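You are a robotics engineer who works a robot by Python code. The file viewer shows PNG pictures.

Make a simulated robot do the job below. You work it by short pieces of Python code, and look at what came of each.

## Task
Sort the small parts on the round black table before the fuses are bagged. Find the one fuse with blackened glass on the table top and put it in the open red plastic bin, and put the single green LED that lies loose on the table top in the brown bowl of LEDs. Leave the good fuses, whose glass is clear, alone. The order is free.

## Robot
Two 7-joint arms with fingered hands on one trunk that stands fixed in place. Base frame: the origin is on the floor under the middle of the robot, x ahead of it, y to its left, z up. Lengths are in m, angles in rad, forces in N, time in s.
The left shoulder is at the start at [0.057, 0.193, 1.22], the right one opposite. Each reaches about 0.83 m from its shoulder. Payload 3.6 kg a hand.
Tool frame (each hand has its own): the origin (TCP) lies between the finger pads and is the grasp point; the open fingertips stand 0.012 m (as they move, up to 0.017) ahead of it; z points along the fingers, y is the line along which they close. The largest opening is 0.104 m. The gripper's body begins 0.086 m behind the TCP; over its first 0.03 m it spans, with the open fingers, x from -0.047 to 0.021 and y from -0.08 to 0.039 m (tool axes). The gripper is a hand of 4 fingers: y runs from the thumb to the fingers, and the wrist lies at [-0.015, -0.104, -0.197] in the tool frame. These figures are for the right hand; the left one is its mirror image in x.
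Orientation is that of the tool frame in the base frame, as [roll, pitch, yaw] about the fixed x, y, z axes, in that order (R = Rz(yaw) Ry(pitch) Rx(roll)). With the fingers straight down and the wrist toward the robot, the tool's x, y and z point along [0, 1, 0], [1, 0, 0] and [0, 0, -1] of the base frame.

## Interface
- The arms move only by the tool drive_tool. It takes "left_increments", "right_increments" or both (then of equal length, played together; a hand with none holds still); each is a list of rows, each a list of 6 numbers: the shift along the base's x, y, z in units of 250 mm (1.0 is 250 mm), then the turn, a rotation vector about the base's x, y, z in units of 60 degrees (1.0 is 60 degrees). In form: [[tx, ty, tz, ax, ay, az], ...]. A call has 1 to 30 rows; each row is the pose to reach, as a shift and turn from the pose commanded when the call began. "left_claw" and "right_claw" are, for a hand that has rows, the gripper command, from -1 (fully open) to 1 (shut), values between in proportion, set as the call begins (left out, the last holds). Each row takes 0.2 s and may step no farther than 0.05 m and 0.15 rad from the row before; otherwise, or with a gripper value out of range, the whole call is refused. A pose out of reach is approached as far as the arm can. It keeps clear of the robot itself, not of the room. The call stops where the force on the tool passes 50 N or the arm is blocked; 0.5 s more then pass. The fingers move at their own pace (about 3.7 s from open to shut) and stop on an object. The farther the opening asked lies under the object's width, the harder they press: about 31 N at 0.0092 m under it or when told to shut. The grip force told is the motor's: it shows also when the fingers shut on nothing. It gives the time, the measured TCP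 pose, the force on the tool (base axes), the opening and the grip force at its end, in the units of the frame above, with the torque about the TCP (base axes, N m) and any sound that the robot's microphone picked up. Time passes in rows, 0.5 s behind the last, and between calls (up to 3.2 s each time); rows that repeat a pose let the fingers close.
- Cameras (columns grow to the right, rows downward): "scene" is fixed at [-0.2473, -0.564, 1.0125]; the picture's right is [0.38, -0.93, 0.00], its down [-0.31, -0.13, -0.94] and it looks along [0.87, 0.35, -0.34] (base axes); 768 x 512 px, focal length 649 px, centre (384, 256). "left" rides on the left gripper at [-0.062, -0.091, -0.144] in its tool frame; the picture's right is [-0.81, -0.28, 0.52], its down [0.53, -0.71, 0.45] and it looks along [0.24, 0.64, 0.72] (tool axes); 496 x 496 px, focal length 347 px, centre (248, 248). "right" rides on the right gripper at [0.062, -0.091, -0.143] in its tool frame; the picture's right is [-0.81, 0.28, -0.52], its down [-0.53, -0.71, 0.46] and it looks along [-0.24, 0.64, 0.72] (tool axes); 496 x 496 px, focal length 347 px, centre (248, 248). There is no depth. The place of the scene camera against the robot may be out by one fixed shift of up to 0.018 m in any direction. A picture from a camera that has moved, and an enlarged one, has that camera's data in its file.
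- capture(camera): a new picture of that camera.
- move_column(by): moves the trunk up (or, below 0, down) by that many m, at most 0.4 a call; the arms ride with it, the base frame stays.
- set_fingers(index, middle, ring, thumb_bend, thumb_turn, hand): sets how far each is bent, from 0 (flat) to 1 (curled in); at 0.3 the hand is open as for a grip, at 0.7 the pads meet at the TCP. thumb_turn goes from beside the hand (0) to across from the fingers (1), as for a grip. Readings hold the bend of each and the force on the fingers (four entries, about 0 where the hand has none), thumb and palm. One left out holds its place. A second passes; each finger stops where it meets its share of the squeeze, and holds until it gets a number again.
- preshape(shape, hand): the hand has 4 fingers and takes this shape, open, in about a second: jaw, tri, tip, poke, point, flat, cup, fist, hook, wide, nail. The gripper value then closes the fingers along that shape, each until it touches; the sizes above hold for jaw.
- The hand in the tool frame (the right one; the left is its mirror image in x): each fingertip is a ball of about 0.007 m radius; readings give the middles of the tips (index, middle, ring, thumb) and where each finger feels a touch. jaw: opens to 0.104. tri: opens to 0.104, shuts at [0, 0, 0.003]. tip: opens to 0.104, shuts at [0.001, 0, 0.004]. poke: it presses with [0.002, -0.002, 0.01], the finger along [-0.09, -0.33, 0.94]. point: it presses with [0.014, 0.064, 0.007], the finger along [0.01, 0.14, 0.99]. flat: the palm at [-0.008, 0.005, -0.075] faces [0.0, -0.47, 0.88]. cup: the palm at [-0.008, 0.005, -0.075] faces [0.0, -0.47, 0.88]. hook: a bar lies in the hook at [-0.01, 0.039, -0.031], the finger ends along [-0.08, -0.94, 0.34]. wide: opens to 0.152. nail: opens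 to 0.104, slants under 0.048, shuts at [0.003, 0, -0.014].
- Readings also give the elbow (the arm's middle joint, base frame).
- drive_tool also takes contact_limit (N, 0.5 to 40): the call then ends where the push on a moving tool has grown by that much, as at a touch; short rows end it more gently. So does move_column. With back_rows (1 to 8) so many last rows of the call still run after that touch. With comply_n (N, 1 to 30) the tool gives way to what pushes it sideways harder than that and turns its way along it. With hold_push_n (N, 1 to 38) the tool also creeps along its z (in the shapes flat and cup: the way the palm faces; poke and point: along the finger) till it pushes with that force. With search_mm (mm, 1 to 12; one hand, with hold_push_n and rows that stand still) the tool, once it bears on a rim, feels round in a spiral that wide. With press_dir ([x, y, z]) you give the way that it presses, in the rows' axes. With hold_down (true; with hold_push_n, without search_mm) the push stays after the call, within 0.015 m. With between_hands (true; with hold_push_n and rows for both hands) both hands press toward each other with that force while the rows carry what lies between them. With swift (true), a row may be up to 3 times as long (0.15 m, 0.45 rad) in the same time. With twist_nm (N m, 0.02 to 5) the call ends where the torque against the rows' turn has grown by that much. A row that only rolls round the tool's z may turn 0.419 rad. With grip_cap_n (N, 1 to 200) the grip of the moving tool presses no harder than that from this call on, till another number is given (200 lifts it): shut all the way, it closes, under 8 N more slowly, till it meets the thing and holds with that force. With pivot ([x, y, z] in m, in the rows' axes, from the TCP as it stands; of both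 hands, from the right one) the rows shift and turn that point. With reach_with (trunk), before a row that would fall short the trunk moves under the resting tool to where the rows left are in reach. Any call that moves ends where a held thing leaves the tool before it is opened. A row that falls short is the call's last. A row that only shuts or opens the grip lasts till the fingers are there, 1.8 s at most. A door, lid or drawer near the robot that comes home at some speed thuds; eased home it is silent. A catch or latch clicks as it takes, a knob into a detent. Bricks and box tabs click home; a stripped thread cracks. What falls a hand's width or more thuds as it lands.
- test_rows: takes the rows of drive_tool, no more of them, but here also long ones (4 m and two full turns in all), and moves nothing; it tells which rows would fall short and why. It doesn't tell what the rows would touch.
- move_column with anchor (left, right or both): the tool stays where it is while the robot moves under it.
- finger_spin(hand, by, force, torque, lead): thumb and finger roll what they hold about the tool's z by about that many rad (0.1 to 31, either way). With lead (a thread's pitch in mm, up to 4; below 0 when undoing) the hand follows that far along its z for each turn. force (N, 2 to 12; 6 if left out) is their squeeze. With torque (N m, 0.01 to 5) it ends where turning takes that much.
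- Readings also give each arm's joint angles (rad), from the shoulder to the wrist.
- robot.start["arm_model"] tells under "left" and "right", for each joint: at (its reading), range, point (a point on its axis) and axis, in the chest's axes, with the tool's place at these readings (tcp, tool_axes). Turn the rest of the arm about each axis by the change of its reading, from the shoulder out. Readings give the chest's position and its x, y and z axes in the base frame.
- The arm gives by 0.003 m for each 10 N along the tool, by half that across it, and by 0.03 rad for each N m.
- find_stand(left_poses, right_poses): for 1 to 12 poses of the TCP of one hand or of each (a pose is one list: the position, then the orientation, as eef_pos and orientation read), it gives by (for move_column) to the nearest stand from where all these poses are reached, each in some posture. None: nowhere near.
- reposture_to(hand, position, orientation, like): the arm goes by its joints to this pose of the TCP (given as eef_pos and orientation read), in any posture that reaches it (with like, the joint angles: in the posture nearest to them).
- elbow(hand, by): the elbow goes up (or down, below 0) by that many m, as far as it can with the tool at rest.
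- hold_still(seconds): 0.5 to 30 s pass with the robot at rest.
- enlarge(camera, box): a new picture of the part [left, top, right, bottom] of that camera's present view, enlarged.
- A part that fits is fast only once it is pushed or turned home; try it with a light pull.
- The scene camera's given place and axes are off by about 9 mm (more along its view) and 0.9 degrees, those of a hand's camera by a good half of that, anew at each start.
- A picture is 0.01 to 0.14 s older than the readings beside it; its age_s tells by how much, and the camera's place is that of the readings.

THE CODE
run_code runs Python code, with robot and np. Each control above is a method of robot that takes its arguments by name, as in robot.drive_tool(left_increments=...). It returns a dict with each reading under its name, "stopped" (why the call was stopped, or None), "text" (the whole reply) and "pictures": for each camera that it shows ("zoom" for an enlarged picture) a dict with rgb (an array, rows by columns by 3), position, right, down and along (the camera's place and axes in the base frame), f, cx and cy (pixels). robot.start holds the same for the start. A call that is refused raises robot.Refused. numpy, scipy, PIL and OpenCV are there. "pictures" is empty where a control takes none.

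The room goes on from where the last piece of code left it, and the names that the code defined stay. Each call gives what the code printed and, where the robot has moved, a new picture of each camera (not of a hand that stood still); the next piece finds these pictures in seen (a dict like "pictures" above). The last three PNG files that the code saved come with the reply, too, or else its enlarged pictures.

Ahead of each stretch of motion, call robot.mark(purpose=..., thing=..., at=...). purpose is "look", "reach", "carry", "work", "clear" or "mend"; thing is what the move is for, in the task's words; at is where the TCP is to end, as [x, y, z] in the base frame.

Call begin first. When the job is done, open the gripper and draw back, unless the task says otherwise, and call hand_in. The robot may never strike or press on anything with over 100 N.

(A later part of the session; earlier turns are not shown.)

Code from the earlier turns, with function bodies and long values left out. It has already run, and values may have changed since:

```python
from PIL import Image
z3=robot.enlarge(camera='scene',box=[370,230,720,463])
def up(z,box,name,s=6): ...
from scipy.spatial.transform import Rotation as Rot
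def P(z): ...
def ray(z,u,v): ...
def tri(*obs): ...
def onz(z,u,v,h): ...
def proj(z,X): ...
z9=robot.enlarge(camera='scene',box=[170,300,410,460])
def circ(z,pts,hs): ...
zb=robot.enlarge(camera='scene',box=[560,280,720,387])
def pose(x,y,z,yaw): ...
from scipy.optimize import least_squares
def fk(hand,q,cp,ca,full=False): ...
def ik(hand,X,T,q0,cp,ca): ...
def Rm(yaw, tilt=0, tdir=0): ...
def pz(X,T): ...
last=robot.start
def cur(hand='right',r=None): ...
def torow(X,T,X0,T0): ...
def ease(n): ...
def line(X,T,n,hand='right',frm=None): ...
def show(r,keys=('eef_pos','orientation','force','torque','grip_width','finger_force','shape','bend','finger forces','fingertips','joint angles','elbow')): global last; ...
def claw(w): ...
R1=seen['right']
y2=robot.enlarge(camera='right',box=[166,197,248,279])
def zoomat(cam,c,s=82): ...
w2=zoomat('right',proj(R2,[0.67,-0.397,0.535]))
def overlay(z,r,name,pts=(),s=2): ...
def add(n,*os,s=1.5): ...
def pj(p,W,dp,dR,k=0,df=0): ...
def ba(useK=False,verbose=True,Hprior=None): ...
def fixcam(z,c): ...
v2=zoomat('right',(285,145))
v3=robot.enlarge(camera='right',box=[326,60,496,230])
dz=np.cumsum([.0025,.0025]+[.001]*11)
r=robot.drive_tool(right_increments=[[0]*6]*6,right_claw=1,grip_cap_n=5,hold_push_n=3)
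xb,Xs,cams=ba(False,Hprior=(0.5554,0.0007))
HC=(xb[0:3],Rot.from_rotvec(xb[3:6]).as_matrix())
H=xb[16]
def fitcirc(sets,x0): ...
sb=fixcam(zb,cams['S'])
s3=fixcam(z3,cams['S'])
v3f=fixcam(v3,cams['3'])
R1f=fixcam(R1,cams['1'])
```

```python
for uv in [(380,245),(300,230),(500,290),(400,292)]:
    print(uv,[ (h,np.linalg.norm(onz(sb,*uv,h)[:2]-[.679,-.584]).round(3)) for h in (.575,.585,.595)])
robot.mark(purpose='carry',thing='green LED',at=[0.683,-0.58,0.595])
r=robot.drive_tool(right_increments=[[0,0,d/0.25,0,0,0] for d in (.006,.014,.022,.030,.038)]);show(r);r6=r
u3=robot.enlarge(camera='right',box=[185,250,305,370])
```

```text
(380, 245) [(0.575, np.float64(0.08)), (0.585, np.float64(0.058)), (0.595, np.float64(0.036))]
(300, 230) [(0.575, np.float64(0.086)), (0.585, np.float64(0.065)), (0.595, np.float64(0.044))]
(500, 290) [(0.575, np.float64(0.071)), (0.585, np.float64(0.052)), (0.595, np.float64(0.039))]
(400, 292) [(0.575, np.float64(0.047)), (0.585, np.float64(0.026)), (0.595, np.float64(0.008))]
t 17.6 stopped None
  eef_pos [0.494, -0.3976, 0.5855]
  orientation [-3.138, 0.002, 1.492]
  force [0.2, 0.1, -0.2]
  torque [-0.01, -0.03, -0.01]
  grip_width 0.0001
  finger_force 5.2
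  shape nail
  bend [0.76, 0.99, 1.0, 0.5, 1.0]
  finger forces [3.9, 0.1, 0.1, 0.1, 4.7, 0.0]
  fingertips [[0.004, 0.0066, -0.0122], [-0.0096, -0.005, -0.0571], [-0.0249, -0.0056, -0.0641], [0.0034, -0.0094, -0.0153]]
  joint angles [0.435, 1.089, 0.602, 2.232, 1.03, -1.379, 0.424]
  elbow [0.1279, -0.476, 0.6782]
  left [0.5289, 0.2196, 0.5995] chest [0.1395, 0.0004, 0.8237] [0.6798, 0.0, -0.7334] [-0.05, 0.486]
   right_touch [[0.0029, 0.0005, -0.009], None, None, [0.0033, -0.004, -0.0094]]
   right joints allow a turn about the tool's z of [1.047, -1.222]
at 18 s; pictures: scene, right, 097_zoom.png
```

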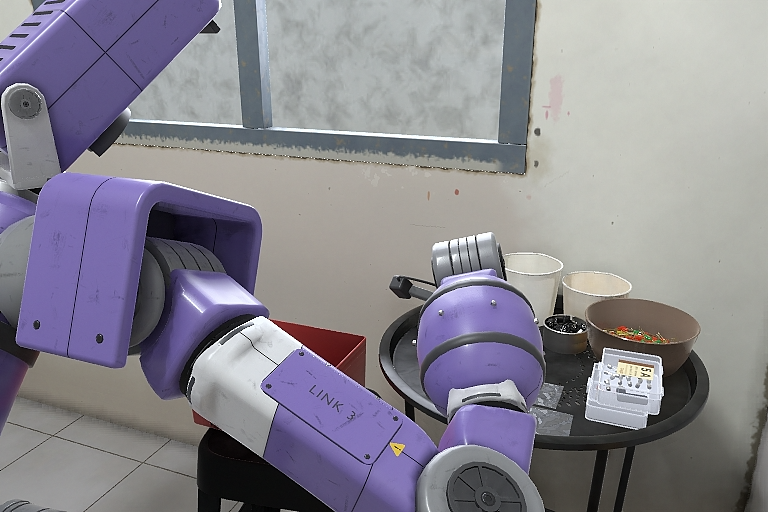

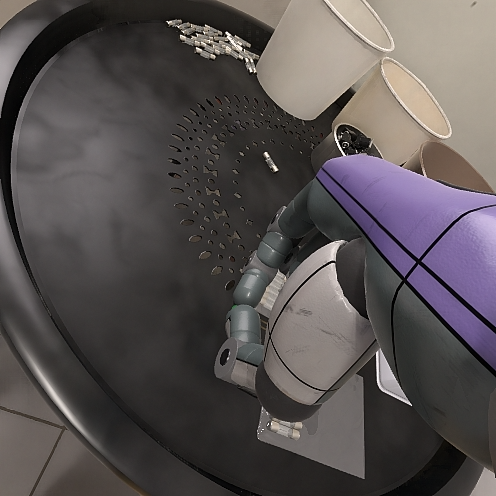

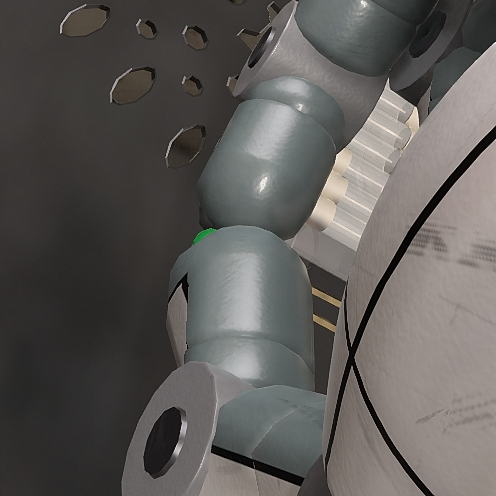

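```python
from scipy.special import comb
def bez(ctrl,T1,n,rs=(0,1),frm=None):
    X0,T0=frm or cur();C=np.array([X0]+[np.array(c,float) for c in ctrl]);k=len(C)-1
    u=np.linspace(0,1,400);B=sum(comb(k,i)*(u**i*(1-u)**(k-i))[:,None]*C[i] for i in range(k+1))
    L=np.r_[0,np.cumsum(np.linalg.norm(np.diff(B,axis=0),axis=1))];L/=L[-1]
    rv=Rot.from_matrix(T1@T0.T).as_rotvec();poses=[]
    for s in ease(n):
        X=np.array([np.interp(s,L,B[:,j]) for j in range(3)]);a=np.clip((s-rs[0])/(rs[1]-rs[0]),0,1)
        poses.append((X,Rot.from_rotvec(rv*a).as_matrix()@T0))
    return [torow(X,T,X0,T0) for X,T in poses],poses
# rough hand as spheres (tool frame)
HS=[((.003,.012,-.014),.009),((.003,-.012,-.014),.009),((-.028,0,-.007),.003),((.003,.032,-.027),.012),((.003,.04,-.06),.014),((0,-.037,-.028),.014),((0,-.045,-.06),.022),
    ((-.01,.01,-.045),.012),((-.028,.01,-.048),.012),((-.03,.03,-.06),.014),((-.012,.035,-.055),.014),((-.013,-.045,-.1),.036),((-.013,.005,-.1),.036),((.062,-.091,-.15),.025),((-.015,-.104,-.197),.06)]
def ring(c,r,z):
    th=np.linspace(0,2*np.pi,180);return np.c_[c[0]+r*np.cos(th),c[1]+r*np.sin(th),np.full(180,z)]
def poly(ps): return np.vstack([np.linspace(ps[i],ps[(i+1)%len(ps)],60) for i in range(len(ps))])
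OB={'bowl':ring((.679,-.584),.0764,.63),'tin':np.vstack([ring((.7065,-.4774),.0335,.592),ring((.7065,-.4774),.018,.603)]),'cup':ring((.7966,-.4026),.054,.652),'cup2':ring((.79,-.505),.056,.63),
    'box':poly(np.array([[.61,-.541,.61],[.61,-.614,.61],[.5,-.616,.61],[.5,-.543,.61]])),'rim':ring((.626,-.449),.225,.582)}
def clear(poses):
    out={}
    for k,Q in OB.items():
        out[k]=min((round(float(np.linalg.norm(Q-(X+T@np.array(c)),axis=1).min()-rad),3),i,j) for i,(X,T) in enumerate(poses) for j,(c,rad) in enumerate(HS))
    return out
X0,T0=cur();E=np.array([0.686,-0.580,0.598])
for Tb in (Rm(60),Rm(60,8,-30)):
    rows,poses=bez([X0+[0.01,-0.01,0.10],E+[-0.02,0.02,0.10],E+[0,0,0.08],E],Tb,16,(0,0.85))
    print(clear(poses));print(robot.test_rows(right_increments=rows)['text'])
print(np.array([p[0] for p in poses]).round(3))
```

```text
{'bowl': (0.023, 15, 6), 'tin': (0.059, 15, 1), 'cup': (0.131, 15, 13), 'cup2': (0.048, 13, 3), 'box': (0.033, 15, 5), 'rim': (0.046, 0, 5)}
every row is in reach
right fingertips at the last pose, as now bent (base frame): [[0.692, -0.58, 0.611], [0.677, -0.587, 0.655], [0.667, -0.6, 0.661], [0.679, -0.574, 0.613]]
{'bowl': (0.012, 15, 6), 'tin': (0.058, 15, 1), 'cup': (0.132, 15, 13), 'cup2': (0.049, 14, 3), 'box': (0.028, 15, 5), 'rim': (0.045, 0, 5)}
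every row is in reach
right fingertips at the last pose, as now bent (base frame): [[0.691, -0.58, 0.612], [0.67, -0.583, 0.654], [0.66, -0.595, 0.659], [0.677, -0.573, 0.611]]
[[ 0.494 -0.398  0.589]
 [ 0.496 -0.4    0.598]
 [ 0.502 -0.405  0.613]
 [ 0.512 -0.415  0.629]
 [ 0.528 -0.43   0.645]
 [ 0.548 -0.449  0.658]
 [ 0.57  -0.47   0.668]
 [ 0.595 -0.493  0.674]
 [ 0.62  -0.517  0.677]
 [ 0.643 -0.539  0.674]
 [ 0.664 -0.559  0.665]
 [ 0.678 -0.573  0.648]
 [ 0.684 -0.578  0.627]
 [ 0.686 -0.58   0.611]
 [ 0.686 -0.58   0.601]
 [ 0.686 -0.58   0.598]]
at 18 s; pictures: scene
```

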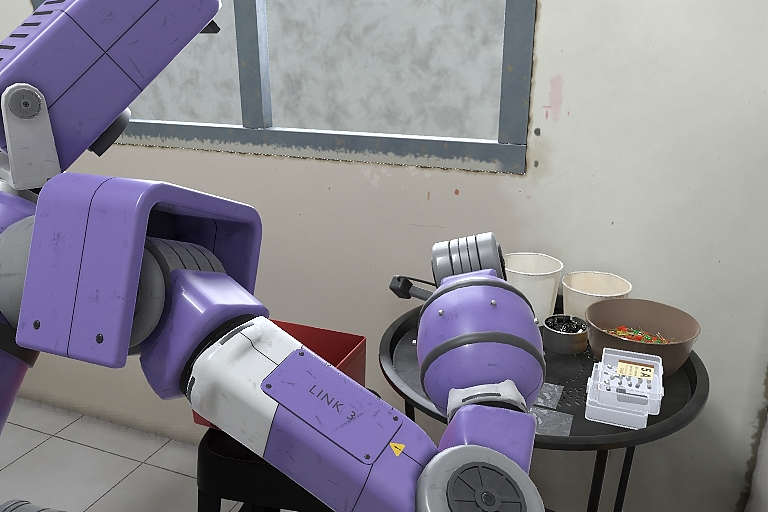

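```python
def simarm(poses,r=None):
    r=r or last;q=np.array(r['right_joint angles']);out=[]
    for X,T in poses:
        q,e=ik('right',X,T,q,np.array(r['chest position']),r['chest axes']);pts=fk('right',q,np.array(r['chest position']),r['chest axes'],True)[2]
        out.append(np.r_[q,pts[3],pts[5],e])
    return np.array(out)
np.set_printoptions(suppress=True,linewidth=160)
E=np.array([0.686,-0.580,0.600])
rows,poses=bez([X0+[0.01,-0.01,0.10],E+[-0.02,0.02,0.09],E+[0,0,0.07],E],Rm(60),16,(0,0.85))
sim=simarm(poses);print(sim[::3].round(2),clear(poses))
if sim[:,9].min()>0.66:
    r=robot.drive_tool(right_increments=rows);show(r);r7=r
    u4=robot.enlarge(camera='right',box=[130,200,350,420])
```

```text
[[ 0.45  1.11  0.59  2.23  1.04 -1.38  0.44  0.13 -0.48  0.68  0.39 -0.4   0.79  0.  ]
 [ 0.53  1.23  0.59  2.15  1.1  -1.42  0.52  0.15 -0.49  0.72  0.41 -0.41  0.83  0.  ]
 [ 0.54  1.59  0.44  1.84  1.27 -1.18  0.62  0.18 -0.5   0.82  0.47 -0.45  0.86  0.  ]
 [ 0.15  1.95  0.52  1.37  1.56 -0.88  0.58  0.25 -0.48  0.89  0.54 -0.51  0.87  0.  ]
 [-0.21  2.11  0.63  1.    1.79 -0.74  0.45  0.31 -0.45  0.88  0.59 -0.54  0.83  0.  ]
 [-0.29  2.11  0.64  0.97  1.81 -0.67  0.45  0.32 -0.45  0.87  0.59 -0.54  0.8   0.  ]] {'bowl': (0.024, 15, 6), 'tin': (0.06, 15, 1), 'cup': (0.132, 15, 13), 'cup2': (0.048, 14, 3), 'box': (0.034, 15, 5), 'rim': (0.045, 0, 5)}
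t 21.2 stopped None
  eef_pos [0.6848, -0.5806, 0.6]
  orientation [-3.14, -0.003, 1.046]
  force [0.4, -0.1, 0.3]
  torque [0.01, -0.01, 0.0]
  grip_width 0.0001
  finger_force 5.2
  shape nail
  bend [0.76, 1.0, 1.0, 0.5, 1.0]
  finger forces [4.2, 0.0, 0.0, 0.0, 4.5, 0.0]
  fingertips [[0.0046, 0.0068, -0.0128], [-0.0094, -0.0029, -0.0567], [-0.0252, -0.0042, -0.0631], [0.0034, -0.0094, -0.0153]]
  joint angles [-0.257, 2.131, 0.555, 0.984, 1.859, -0.646, 0.443]
  elbow [0.3223, -0.4503, 0.8723]
  left [0.5289, 0.2195, 0.5995] chest [0.1395, 0.0004, 0.8237] [0.6798, 0.0, -0.7334] [-0.05, 0.486]
   right_touch [[0.0021, 0.0003, -0.0081], None, None, [0.0024, -0.0045, -0.0086]]
   right joints allow a turn about the tool's z of [1.047, -0.698]
at 21 s; pictures: scene, right, 103_zoom.png
```

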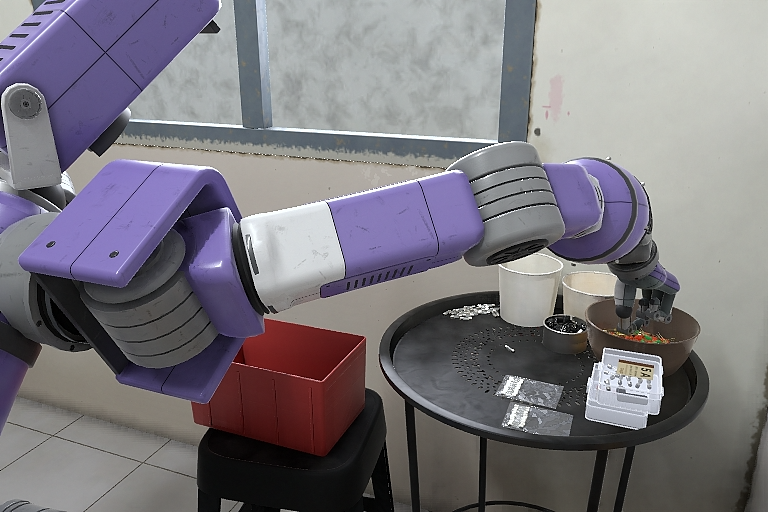

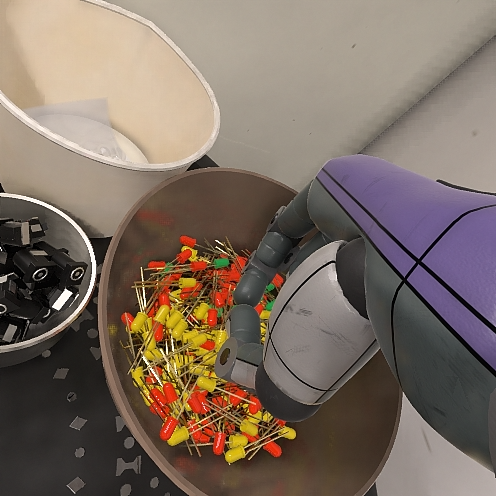

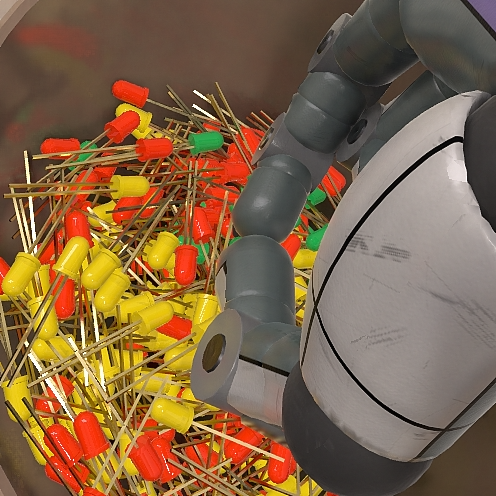

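```python
u5=robot.enlarge(camera='right',box=[195,260,295,360])
u6=robot.enlarge(camera='scene',box=[578,280,706,365])
```

```text
at 21 s; pictures: 105_zoom.png, 106_zoom.png
```

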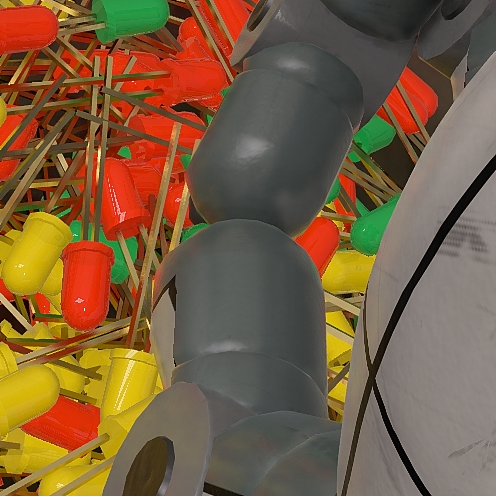

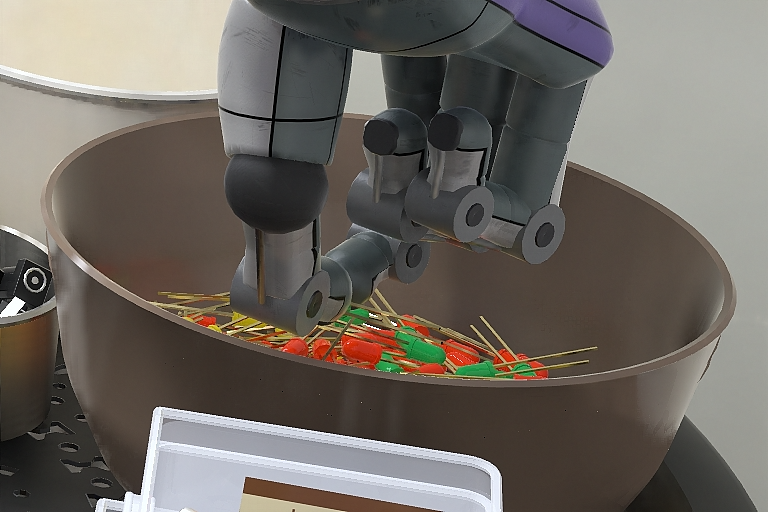

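```python
import cv2
def warp_to(src,dst):
    a,b=P(src),P(dst);s=b['f']/a['f'];M=np.array([[s,0,b['cx']-s*a['cx']],[0,s,b['cy']-s*a['cy']]])
    return cv2.warpAffine(a['rgb'],M,(b['rgb'].shape[1],b['rgb'].shape[0]),flags=cv2.INTER_CUBIC)
A=warp_to(zb,u6)[260:390,240:480];B=P(u6)['rgb'][260:390,240:480]
Image.fromarray(np.vstack([A,B])).resize((960,1040),Image.LANCZOS).save('a.png')
X,T=cur();uu=fixcam(u6,cams['S']);print((proj(uu,X+T@[.003,-.002,-.009])-[240,260])*4+[0,520],(proj(uu,X+T@[-.025,-.002,-.007])-[240,260])*4+[0,520])
```

```text
[394.38636872 685.21986575] [813.38051365 879.62919348]
at 21 s; pictures: a.png
```

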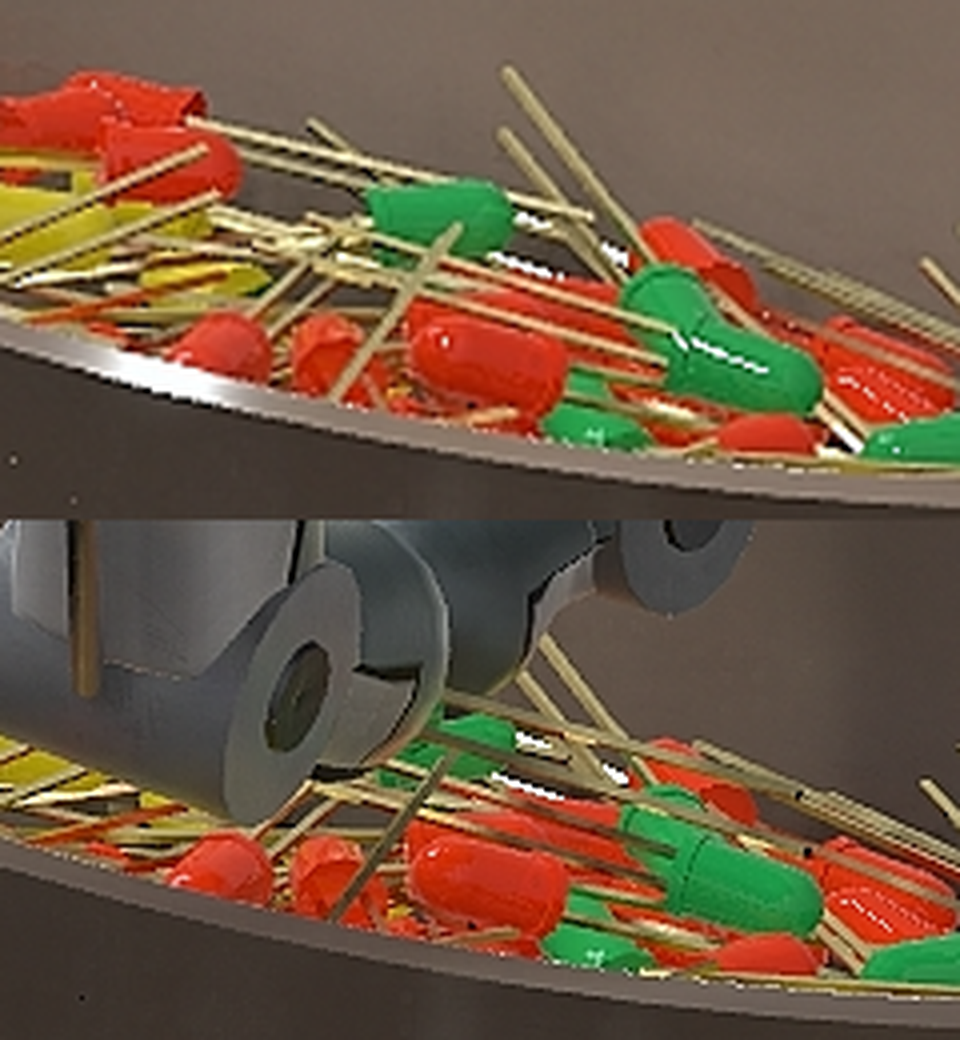

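```python
u4f=fixcam(u4,HC)
print(tri((u4f,206,142),(sb,367,249)),tri((u4f,130,93),(sb,303,229)))
# size cue: LED head 5 mm wide
u5f=fixcam(u5,HC)
for uv,wpx in [((85,290),47),((126,385),48),((35,255),46)]:
    o,d=ray(u5f,*uv);depth=0.005*u5f['f']/wpx;print((o+d*depth/(d@u5f['along'])).round(3))
```

```text
(array([ 0.7179, -0.5807,  0.5915]), [0.0001, 0.0001]) (array([ 0.7304, -0.5616,  0.5897]), [0.0006, 0.0006])
[ 0.687 -0.572  0.588]
[ 0.676 -0.575  0.589]
[ 0.692 -0.569  0.583]
at 21 s; pictures: none, as the robot has not moved
```

```python
robot.mark(purpose='clear',thing='green LED',at=[0.685,-0.581,0.60])
r=robot.drive_tool(right_increments=[[0]*6]*2,right_claw=claw(0.017));show(r);r8=r
u7=robot.enlarge(camera='right',box=[130,200,350,420])
u8=robot.enlarge(camera='scene',box=[578,280,706,365])
```

```text
t 22.7 stopped None
  eef_pos [0.6846, -0.5806, 0.6002]
  orientation [-3.14, -0.003, 1.046]
  force [0.0, -0.7, 0.8]
  torque [0.03, 0.01, 0.0]
  grip_width 0.0167
  finger_force 0.1
  shape nail
  bend [0.72, 0.93, 0.95, 0.5, 1.0]
  finger forces [0.0, 0.0, 0.0, 0.0, 0.1, 0.0]
  fingertips [[0.0034, 0.0158, -0.0137], [-0.0077, -0.0045, -0.0477], [-0.0249, -0.0074, -0.0542], [0.0029, -0.0157, -0.015]]
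  joint angles [-0.257, 2.131, 0.555, 0.986, 1.859, -0.646, 0.443]
  elbow [0.3223, -0.4503, 0.8723]
  left [0.5289, 0.2195, 0.5995] chest [0.1395, 0.0004, 0.8237] [0.6798, 0.0, -0.7334] [-0.05, 0.486]
   left_mean force [-0.06, -0.07, -0.07]
   right_mean force [-0.05, 0.05, -0.17]
   right joints allow a turn about the tool's z of [1.047, -0.698]
at 23 s; pictures: scene, right, 108_zoom.png, 109_zoom.png
```

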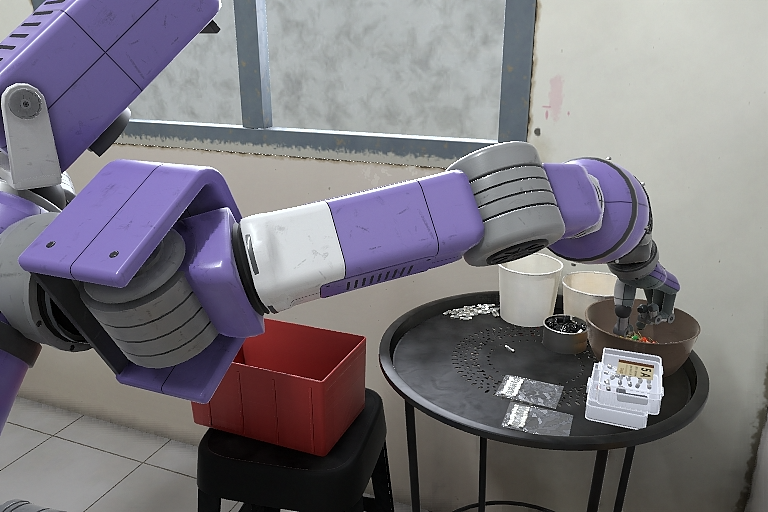

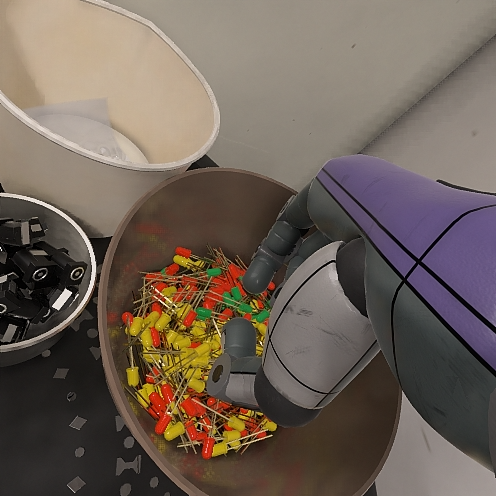

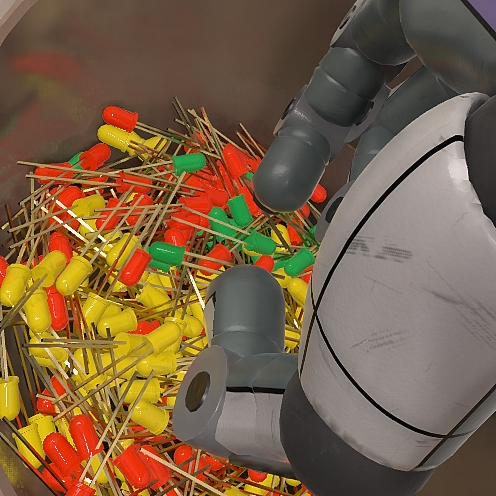

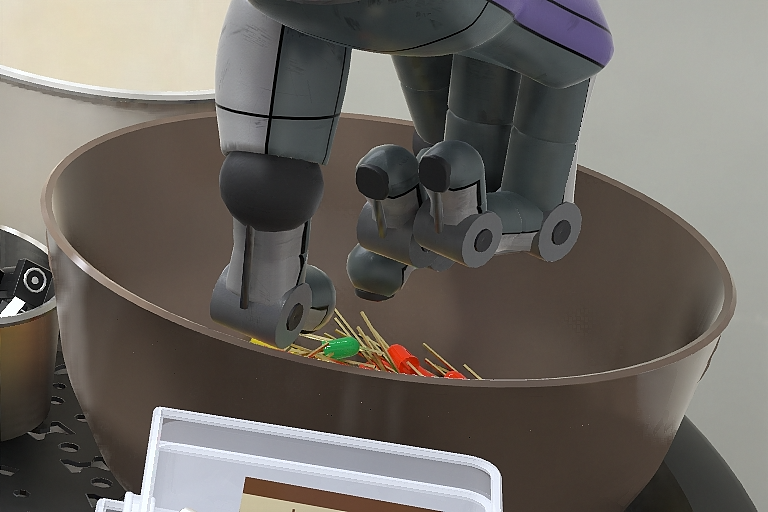

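```python
for z,c,a,b in [(v2,cams['3'],(252,181),(309,272)),(w2,cams['2'],(274,207),(325.5,287)),(y2,cams['1'],(224.5,218),(266,285))]:
    zf=fixcam(z,c);A=onz(zf,*a,H+.0026);B=onz(zf,*b,H+.0026);d=A-B;print(((A+B)/2).round(4),np.degrees(np.arctan2(d[1],d[0])),np.linalg.norm(d))
zz=robot.enlarge(camera='scene',box=[430,280,558,365])
Tf=Rm(50);Gf=np.array([0.6564,-0.4039,0])-Tf@np.array([0.0033,-0.0005,0]);Gf[2]=0.561
X0,T0=cur()
rows,poses=bez([X0+[0,0,0.07],X0+[-0.005,0.02,0.10],Gf+[-0.01,0,0.15],Gf+[0,0,0.09],Gf],Tf,16,(0.1,0.8))
print(np.array([p[0] for p in poses]).round(3));print(clear(poses));print(robot.test_rows(right_increments=rows)['text']);print(simarm(poses)[::3].round(2))
```

```text
[ 0.6566 -0.4037  0.5581] 48.258733790275066 0.01527999418014106
[ 0.6566 -0.4037  0.5581] 49.47987679603002 0.014790941190758852
[ 0.6564 -0.4039  0.5581] 50.32494378341001 0.01485203466826417
[[ 0.685 -0.581  0.603]
 [ 0.685 -0.58   0.612]
 [ 0.684 -0.579  0.627]
 [ 0.683 -0.573  0.645]
 [ 0.68  -0.558  0.664]
 [ 0.675 -0.535  0.677]
 [ 0.669 -0.507  0.684]
 [ 0.663 -0.477  0.682]
 [ 0.658 -0.449  0.673]
 [ 0.655 -0.426  0.654]
 [ 0.654 -0.414  0.63 ]
 [ 0.654 -0.409  0.607]
 [ 0.654 -0.407  0.588]
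 [ 0.655 -0.407  0.573]
 [ 0.655 -0.407  0.564]
 [ 0.655 -0.407  0.561]]
{'bowl': (0.026, 0, 6), 'tin': (0.013, 14, 3), 'cup': (0.045, 12, 4), 'cup2': (0.049, 0, 3), 'box': (0.034, 0, 5), 'rim': (0.061, 0, 3)}
every row is in reach
right fingertips at the last pose, as now bent (base frame): [[0.669, -0.415, 0.574], [0.647, -0.41, 0.608], [0.634, -0.421, 0.616], [0.645, -0.394, 0.576]]
[[-0.25  2.13  0.56  0.98  1.87 -0.66  0.43  0.32 -0.45  0.87  0.59 -0.54  0.8   0.  ]
 [-0.13  2.13  0.53  1.03  1.82 -0.75  0.47  0.31 -0.45  0.89  0.59 -0.53  0.84  0.  ]
 [ 0.13  2.16  0.4   1.35  1.61 -0.86  0.87  0.29 -0.45  0.93  0.57 -0.46  0.88  0.  ]
 [ 0.16  2.24  0.36  1.65  1.4  -0.9   1.35  0.3  -0.43  0.95  0.56 -0.37  0.85  0.  ]
 [ 0.    2.28  0.36  1.69  1.24 -0.83  1.6   0.33 -0.42  0.93  0.56 -0.35  0.78  0.  ]
 [-0.07  2.29  0.37  1.68  1.17 -0.8   1.67  0.34 -0.42  0.92  0.57 -0.35  0.76  0.  ]]
at 26 s; pictures: scene, 111_zoom.png
```

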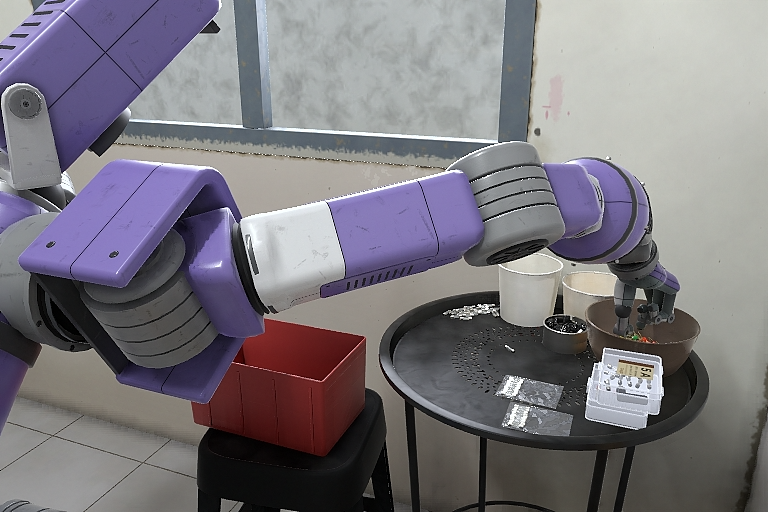

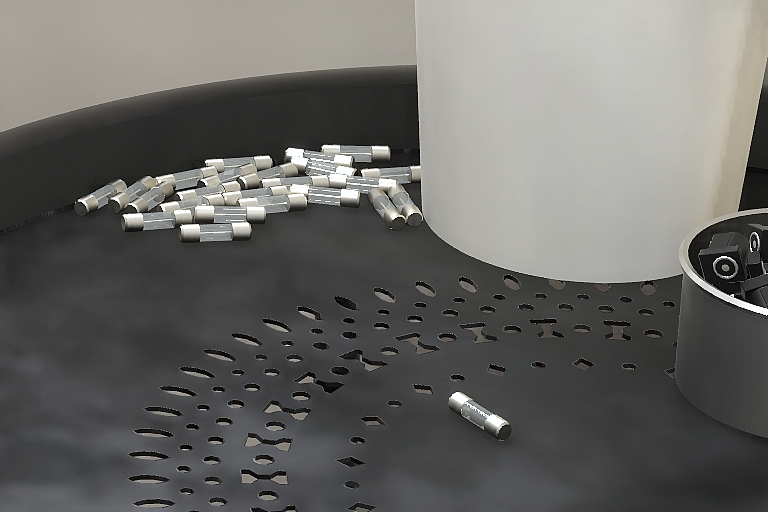

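```python
X,T=cur();u8f=fixcam(u8,cams['S']);u7f=fixcam(u7,HC)
def onx(z,u,v,x):
    o,d=ray(z,u,v);o=T.T@(o-X);d=T.T@d;return (o+d*(x-o[0])/d[0]).round(4)
for i in range(4): print(proj(u8f,X+T@last['right_fingertips'][i]).round(0))
for nm,uv in [('ringPIP',(561,231)),('ringDIP',(483,239))]:
    print(nm,[onx(u8f,*uv,x) for x in (-.033,-.036,-.039)])
print('thumbIP',[onx(u8f,295,315,x) for x in (-.006,-.009,-.012)],[onx(u7f,198,392,x) for x in (.010,.013,.016)])
print('indexDIP',[onx(u7f,289,108,x) for x in (.009,.012,.015)])
R8=robot.capture(camera='right')['pictures']['right'];R8f=fixcam(R8,HC)
print('tin',fitcirc([(s3,[(381,205),(400,188),(440,187),(476,208),(455,226),(410,225)]),(v3f,[(93,145),(110,124),(150,141),(247,275),(225,299),(170,268),(120,210)]),(R8f,[(5,193),(50,205),(85,235),(95,270),(80,312),(40,340),(5,350)])],[.7,-.48,.59,.035]))
k1=robot.enlarge(camera='right',box=[230,170,350,290])
```

```text
[381. 263.]
[394. 172.]
[458. 173.]
[310. 294.]
ringPIP [array([-0.033 ,  0.0293, -0.032 ]), array([-0.036 ,  0.0233, -0.0348]), array([-0.039 ,  0.0173, -0.0376])]
ringDIP [array([-0.033 , -0.0066, -0.0401]), array([-0.036 , -0.0123, -0.0428]), array([-0.039 , -0.0181, -0.0456])]
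thumbIP [array([-0.006 , -0.0362, -0.0189]), array([-0.009 , -0.0414, -0.0216]), array([-0.012 , -0.0466, -0.0243])] [array([ 0.01  , -0.0419, -0.0248]), array([ 0.013 , -0.0448, -0.0321]), array([ 0.016 , -0.0476, -0.0394])]
indexDIP [array([ 0.009 ,  0.0288, -0.0192]), array([ 0.012 ,  0.0219, -0.0267]), array([ 0.015 ,  0.0149, -0.0341])]
tin (array([ 0.7088, -0.479 ,  0.5904,  0.0344]), array([ 0.6,  0.7,  1.6, -3.7, -2.1,  1.1, -0.4, -0.1, -1.7, -2.8, -1.5, -0.6, -1.1,  0.6,  1.2,  1.2,  0.8,  2.1,  0.9,  0.8]))
at 30 s; pictures: 115_zoom.png
```

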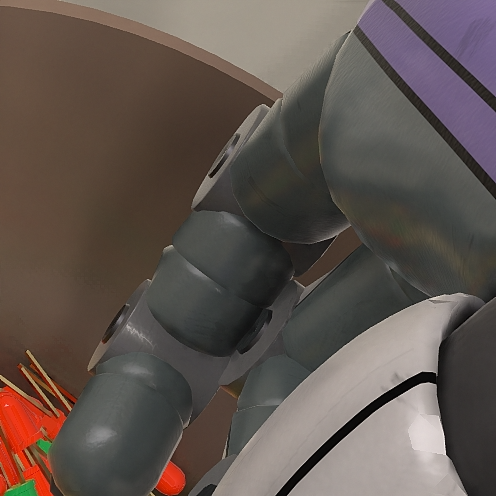

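```python
k1f=fixcam(k1,HC)
print('PIP',[onx(k1f,224,157,x) for x in (.008,.010,.012,.014)])
print('DIP',[onx(k1f,117,323,x) for x in (.008,.010,.012,.014)])
for yaw,tl in ((49.5,0),(49.5,3),(56,0),(56,3)):
    Tq=Rm(yaw,tl,yaw-90);Gq=np.array([0.6565,-0.4038,H+.002])-Tq@np.array([0.0033,-0.0005,-.009])
    print(yaw,tl,(Tq.T@(np.array([.7088,-.479,.5904])-Gq)).round(4))
```

```text
PIP [array([ 0.008 ,  0.0505, -0.0331]), array([ 0.01  ,  0.0451, -0.0375]), array([ 0.012 ,  0.0397, -0.0419]), array([ 0.014 ,  0.0343, -0.0462])]
DIP [array([ 0.008 ,  0.0308, -0.0169]), array([ 0.01  ,  0.0262, -0.0219]), array([ 0.012 ,  0.0215, -0.0269]), array([ 0.014 ,  0.0169, -0.0319])]
49.5 0 [-0.0199  0.0881 -0.0419]
49.5 3 [-0.0199  0.0897 -0.0373]
56 0 [-0.0298  0.0849 -0.0419]
56 3 [-0.0298  0.0865 -0.0374]
at 30 s; pictures: none, as the robot has not moved
```

```python
HS[3]=((.003,.025,-.023),.010);HS[4]=((.003,.043,-.039),.0095);OB['tin']=np.vstack([ring((.7088,-.479),.0352,.591),ring((.7088,-.479),.022,.602)])
Tf=Rm(54,2.5,-36);Gf=np.array([0.6565,-0.4038,H+.002])-Tf@np.array([0.0033,-0.0003,-.009]);Gc=Gf.copy();Gf[2]=0.560
X0,T0=cur()
rows,poses=bez([X0+[0,0,0.07],X0+[-0.005,0.02,0.10],Gf+[-0.02,0.005,0.14],Gf+[-0.005,0.005,0.08],Gf],Tf,16,(0.1,0.8))
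print(clear(poses),clear([(Gc,Tf)]));t=robot.test_rows(right_increments=rows)['text'];print(t)
if t.startswith('every row'):
    robot.mark(purpose='reach',thing='fuse with blackened glass',at=list(map(float,Gc)))
    r=robot.drive_tool(right_increments=rows);show(r);r9=r
    f1=robot.enlarge(camera='right',box=[195,250,305,360])
    f2=robot.enlarge(camera='scene',box=[455,285,583,370])
```

```text
{'bowl': (0.022, 0, 4), 'tin': (0.011, 15, 4), 'cup': (0.05, 11, 4), 'cup2': (0.052, 0, 4), 'box': (0.034, 0, 5), 'rim': (0.066, 0, 2)} {'bowl': (0.051, 0, 9), 'tin': (0.009, 0, 4), 'cup': (0.059, 0, 12), 'cup2': (0.069, 0, 10), 'box': (0.092, 0, 9), 'rim': (0.11, 0, 13)}
every row is in reach
right fingertips at the last pose, as now bent (base frame): [[0.67, -0.414, 0.573], [0.646, -0.41, 0.606], [0.633, -0.422, 0.614], [0.644, -0.395, 0.574]]
t 36.6 stopped None
  eef_pos [0.6555, -0.4071, 0.56]
  orientation [3.096, 0.001, 0.944]
  force [0.2, -0.4, 0.2]
  torque [0.02, 0.02, 0.0]
  grip_width 0.0166
  finger_force 0.1
  shape nail
  bend [0.72, 0.93, 0.95, 0.5, 1.0]
  finger forces [0.1, 0.0, 0.0, 0.0, 0.0, 0.0]
  fingertips [[0.0034, 0.0158, -0.0137], [-0.0069, -0.0041, -0.0472], [-0.0249, -0.0074, -0.0542], [0.0029, -0.0157, -0.015]]
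  joint angles [-0.068, 2.243, 0.374, 1.726, 1.047, -0.791, 1.695]
  elbow [0.3296, -0.4316, 0.9159]
  left [0.529, 0.2195, 0.5995] chest [0.1395, 0.0004, 0.8237] [0.6797, 0.0, -0.7335] [-0.05, 0.486]
   right joints allow a turn about the tool's z of [1.745, -0.524]
at 37 s; pictures: scene, right, 118_zoom.png, 119_zoom.png
```

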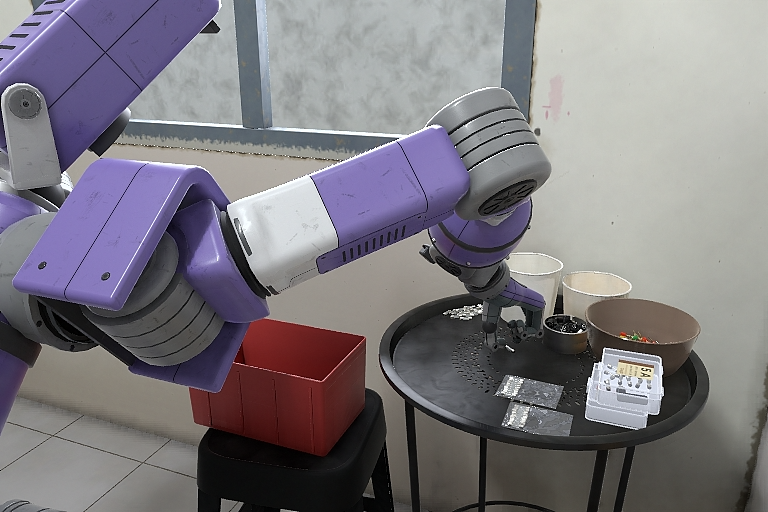

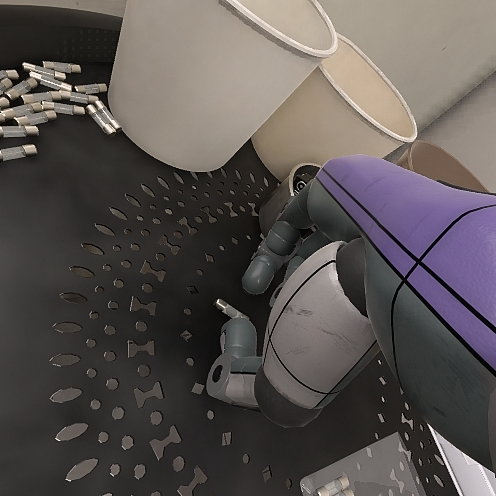

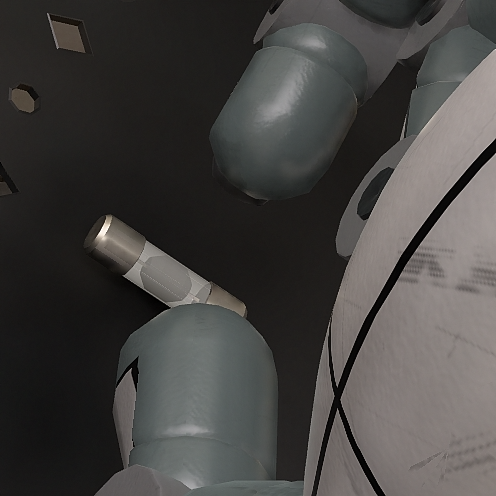

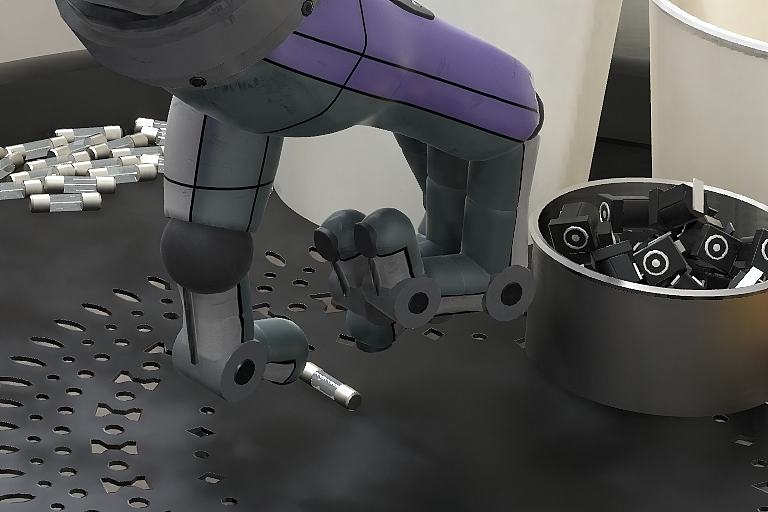

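```python
X,T=cur();f1f=fixcam(f1,HC);W=onz(f1f,167,278,H+.0026);print(W,T.T@(W-X))
Xc=X.copy();Xc[2]=0.5485
off=W-(Xc+T@np.array([0.0033,-0.0003,-.0095]));print('offset',off)
assert np.linalg.norm(off[:2])<0.004
dz=np.cumsum([.003,.003,.002]+[.001]*8)
rows=[[float(off[0]*min(1,(i+1)/3)/.25),float(off[1]*min(1,(i+1)/3)/.25),float(-d/0.25),0,0,0] for i,d in enumerate(dz)]
r=robot.drive_tool(right_increments=rows,contact_limit=2.5);show(r);r10=r
f3=robot.enlarge(camera='right',box=[195,250,305,360])
f4=robot.enlarge(camera='scene',box=[455,285,583,370])
```

```text
[ 0.65670281 -0.40552909  0.5580503 ] [ 0.00197976 -0.00003607  0.0019481 ]
offset [-0.00014497 -0.00153922  0.00007715]
t 42.3 stopped stopped in row 8 (right hand): the force on the tool changed by as much as was asked; the commanded pose now lies on the row's line, as far along as the tool got
  eef_pos [0.6552, -0.4084, 0.5488]
  orientation [3.096, 0.001, 0.944]
  force [0.5, -0.6, 0.2]
  torque [0.01, -0.01, -0.03]
  grip_width 0.0167
  finger_force 0.0
  shape nail
  bend [0.72, 0.93, 0.95, 0.5, 1.0]
  finger forces [0.1, 0.0, 0.0, 0.0, 0.3, 0.1]
  fingertips [[0.0034, 0.0158, -0.0137], [-0.0069, -0.0041, -0.0472], [-0.0249, -0.0074, -0.0542], [0.0015, -0.015, -0.015]]
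  joint angles [-0.103, 2.244, 0.379, 1.714, 1.019, -0.778, 1.719]
  elbow [0.3339, -0.4293, 0.9093]
  left [0.5289, 0.2196, 0.5995] chest [0.1394, 0.0004, 0.8237] [0.6798, 0.0, -0.7334] [-0.05, 0.486]
   right_touch [None, None, None, [0.0027, -0.0158, -0.0073]]
   right joints allow a turn about the tool's z of [1.745, -0.524]
   stopped in row 8 (right hand) the force on the tool changed by as much as was asked; the commanded pose now lies on the row's line, as far along as the tool got
at 43 s; pictures: scene, right, 122_zoom.png, 123_zoom.png
```

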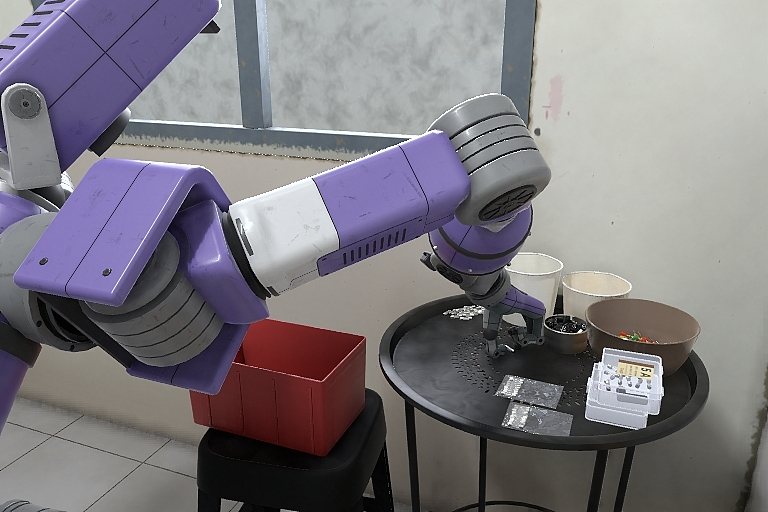

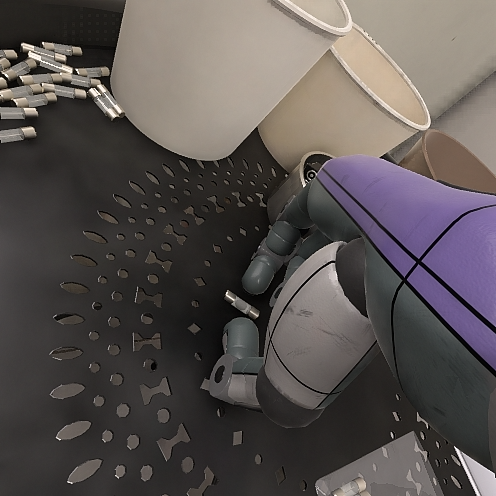

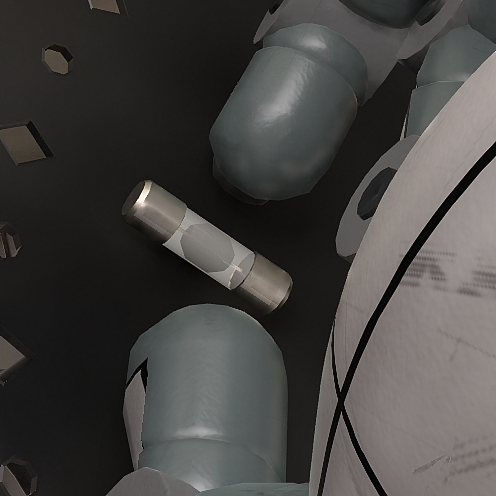

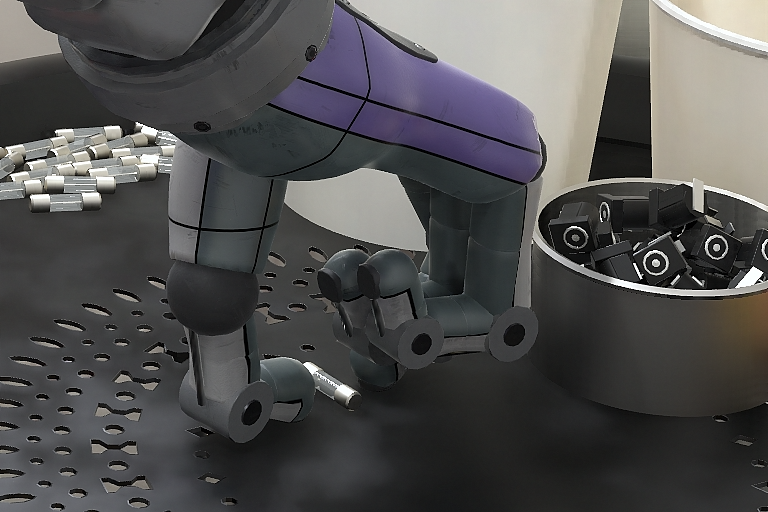

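```python
r=robot.drive_tool(right_increments=[[0]*6]*6,right_claw=1,grip_cap_n=5,hold_push_n=3);show(r);r11=r
f5=robot.enlarge(camera='right',box=[195,250,305,360])
f6=robot.enlarge(camera='scene',box=[455,285,583,370])
```

```text
t 48.0 stopped None
  eef_pos [0.6562, -0.408, 0.5476]
  orientation [3.095, 0.002, 0.941]
  force [0.7, -0.3, 2.9]
  torque [0.03, 0.01, -0.01]
  grip_width 0.0005
  finger_force 4.9
  shape nail
  bend [0.76, 0.99, 1.0, 0.5, 1.0]
  finger forces [6.5, 0.0, 0.1, 0.0, 4.7, 0.0]
  fingertips [[0.0047, 0.0052, -0.0138], [-0.0079, -0.0027, -0.0561], [-0.0252, -0.0049, -0.0636], [0.0033, -0.0105, -0.0163]]
  joint angles [-0.105, 2.241, 0.379, 1.714, 1.016, -0.777, 1.721]
  elbow [0.3334, -0.4316, 0.9099]
  left [0.5289, 0.2196, 0.5996] chest [0.1393, 0.0005, 0.8237] [0.6799, -0.0001, -0.7333] [-0.05, 0.486]
   left_mean force [0.04, 0.02, -0.03]
   right_mean force [0.14, -0.56, 2.63]
   right_touch [[0.0044, 0.0014, -0.0097], None, None, [0.0014, -0.0044, -0.0112]]
   right joints allow a turn about the tool's z of [1.745, -0.524]
at 48 s; pictures: scene, right, 126_zoom.png, 127_zoom.png
```

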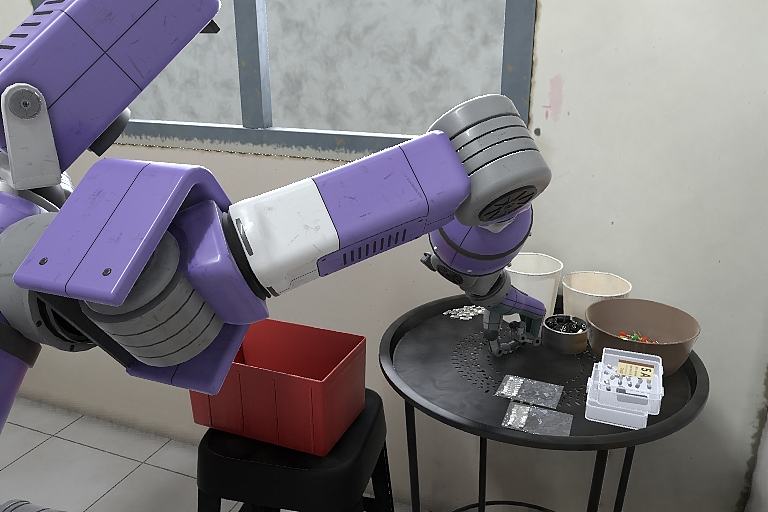

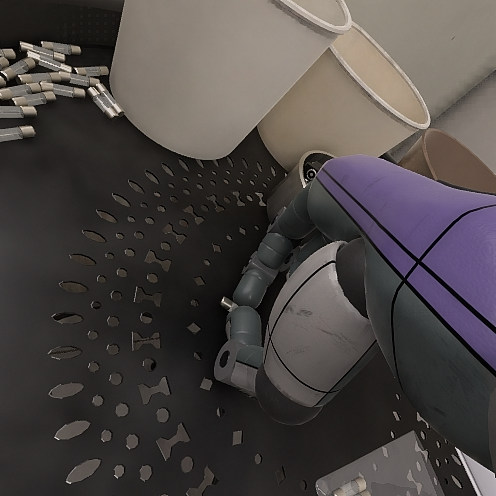

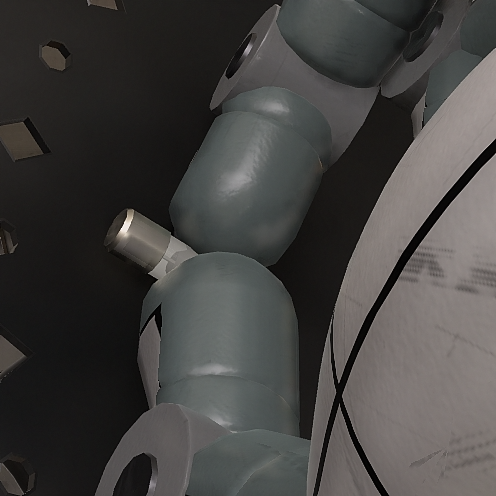

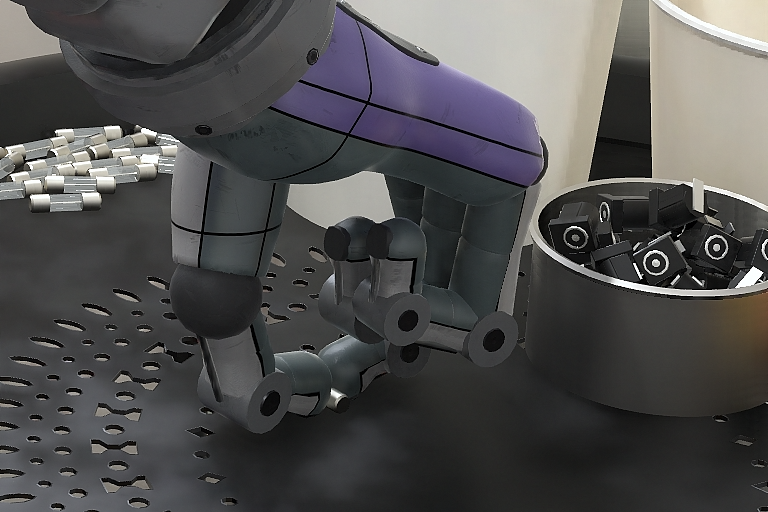

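```python
robot.mark(purpose='carry',thing='fuse with blackened glass',at=[0.51,-0.10,0.47])
r=robot.drive_tool(right_increments=[[0,0,d/0.25,0,0,0] for d in (.006,.014,.022,.030,.038)]);show(r);r12=r
f7=robot.enlarge(camera='right',box=[195,250,305,360])
f8=robot.enlarge(camera='scene',box=[455,285,583,370])
s9=fixcam(z9,cams['S'])
BC=np.array([onz(s9,*uv,0.5745) for uv in [(626,119),(488,262),(45,163),(218,46)]]);print(BC.round(3))
print('bottom',[onz(s9,*uv,0.4533).round(3) for uv in [(490,499),(79,393),(623,345)]])
```

```text
t 49.8 stopped None
  eef_pos [0.6551, -0.409, 0.5839]
  orientation [3.096, 0.001, 0.942]
  force [0.4, -0.3, 0.1]
  torque [-0.05, 0.05, -0.03]
  grip_width 0.0
  finger_force 5.1
  shape nail
  bend [0.76, 1.0, 1.0, 0.5, 1.0]
  finger forces [4.9, 0.0, 0.0, 0.0, 4.4, 0.0]
  fingertips [[0.0038, 0.0054, -0.0135], [-0.0082, -0.0034, -0.0573], [-0.0252, -0.0049, -0.0636], [0.0033, -0.0105, -0.0163]]
  joint angles [0.0, 2.234, 0.37, 1.733, 1.114, -0.817, 1.62]
  elbow [0.3212, -0.4308, 0.9274]
  left [0.529, 0.2195, 0.5995] chest [0.1395, 0.0004, 0.8237] [0.6797, 0.0, -0.7335] [-0.05, 0.486]
   right_touch [[0.0029, -0.0006, -0.0092], None, None, [0.0035, -0.0054, -0.0094]]
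   right joints allow a turn about the tool's z of [1.745, -0.524]
[[ 0.58  -0.195  0.574]
 [ 0.435 -0.195  0.574]
 [ 0.438  0.037  0.574]
 [ 0.578  0.038  0.574]]
bottom [array([ 0.437, -0.191,  0.453]), array([0.436, 0.031, 0.453]), array([ 0.572, -0.195,  0.453])]
at 50 s; pictures: scene, right, 130_zoom.png, 131_zoom.png
```

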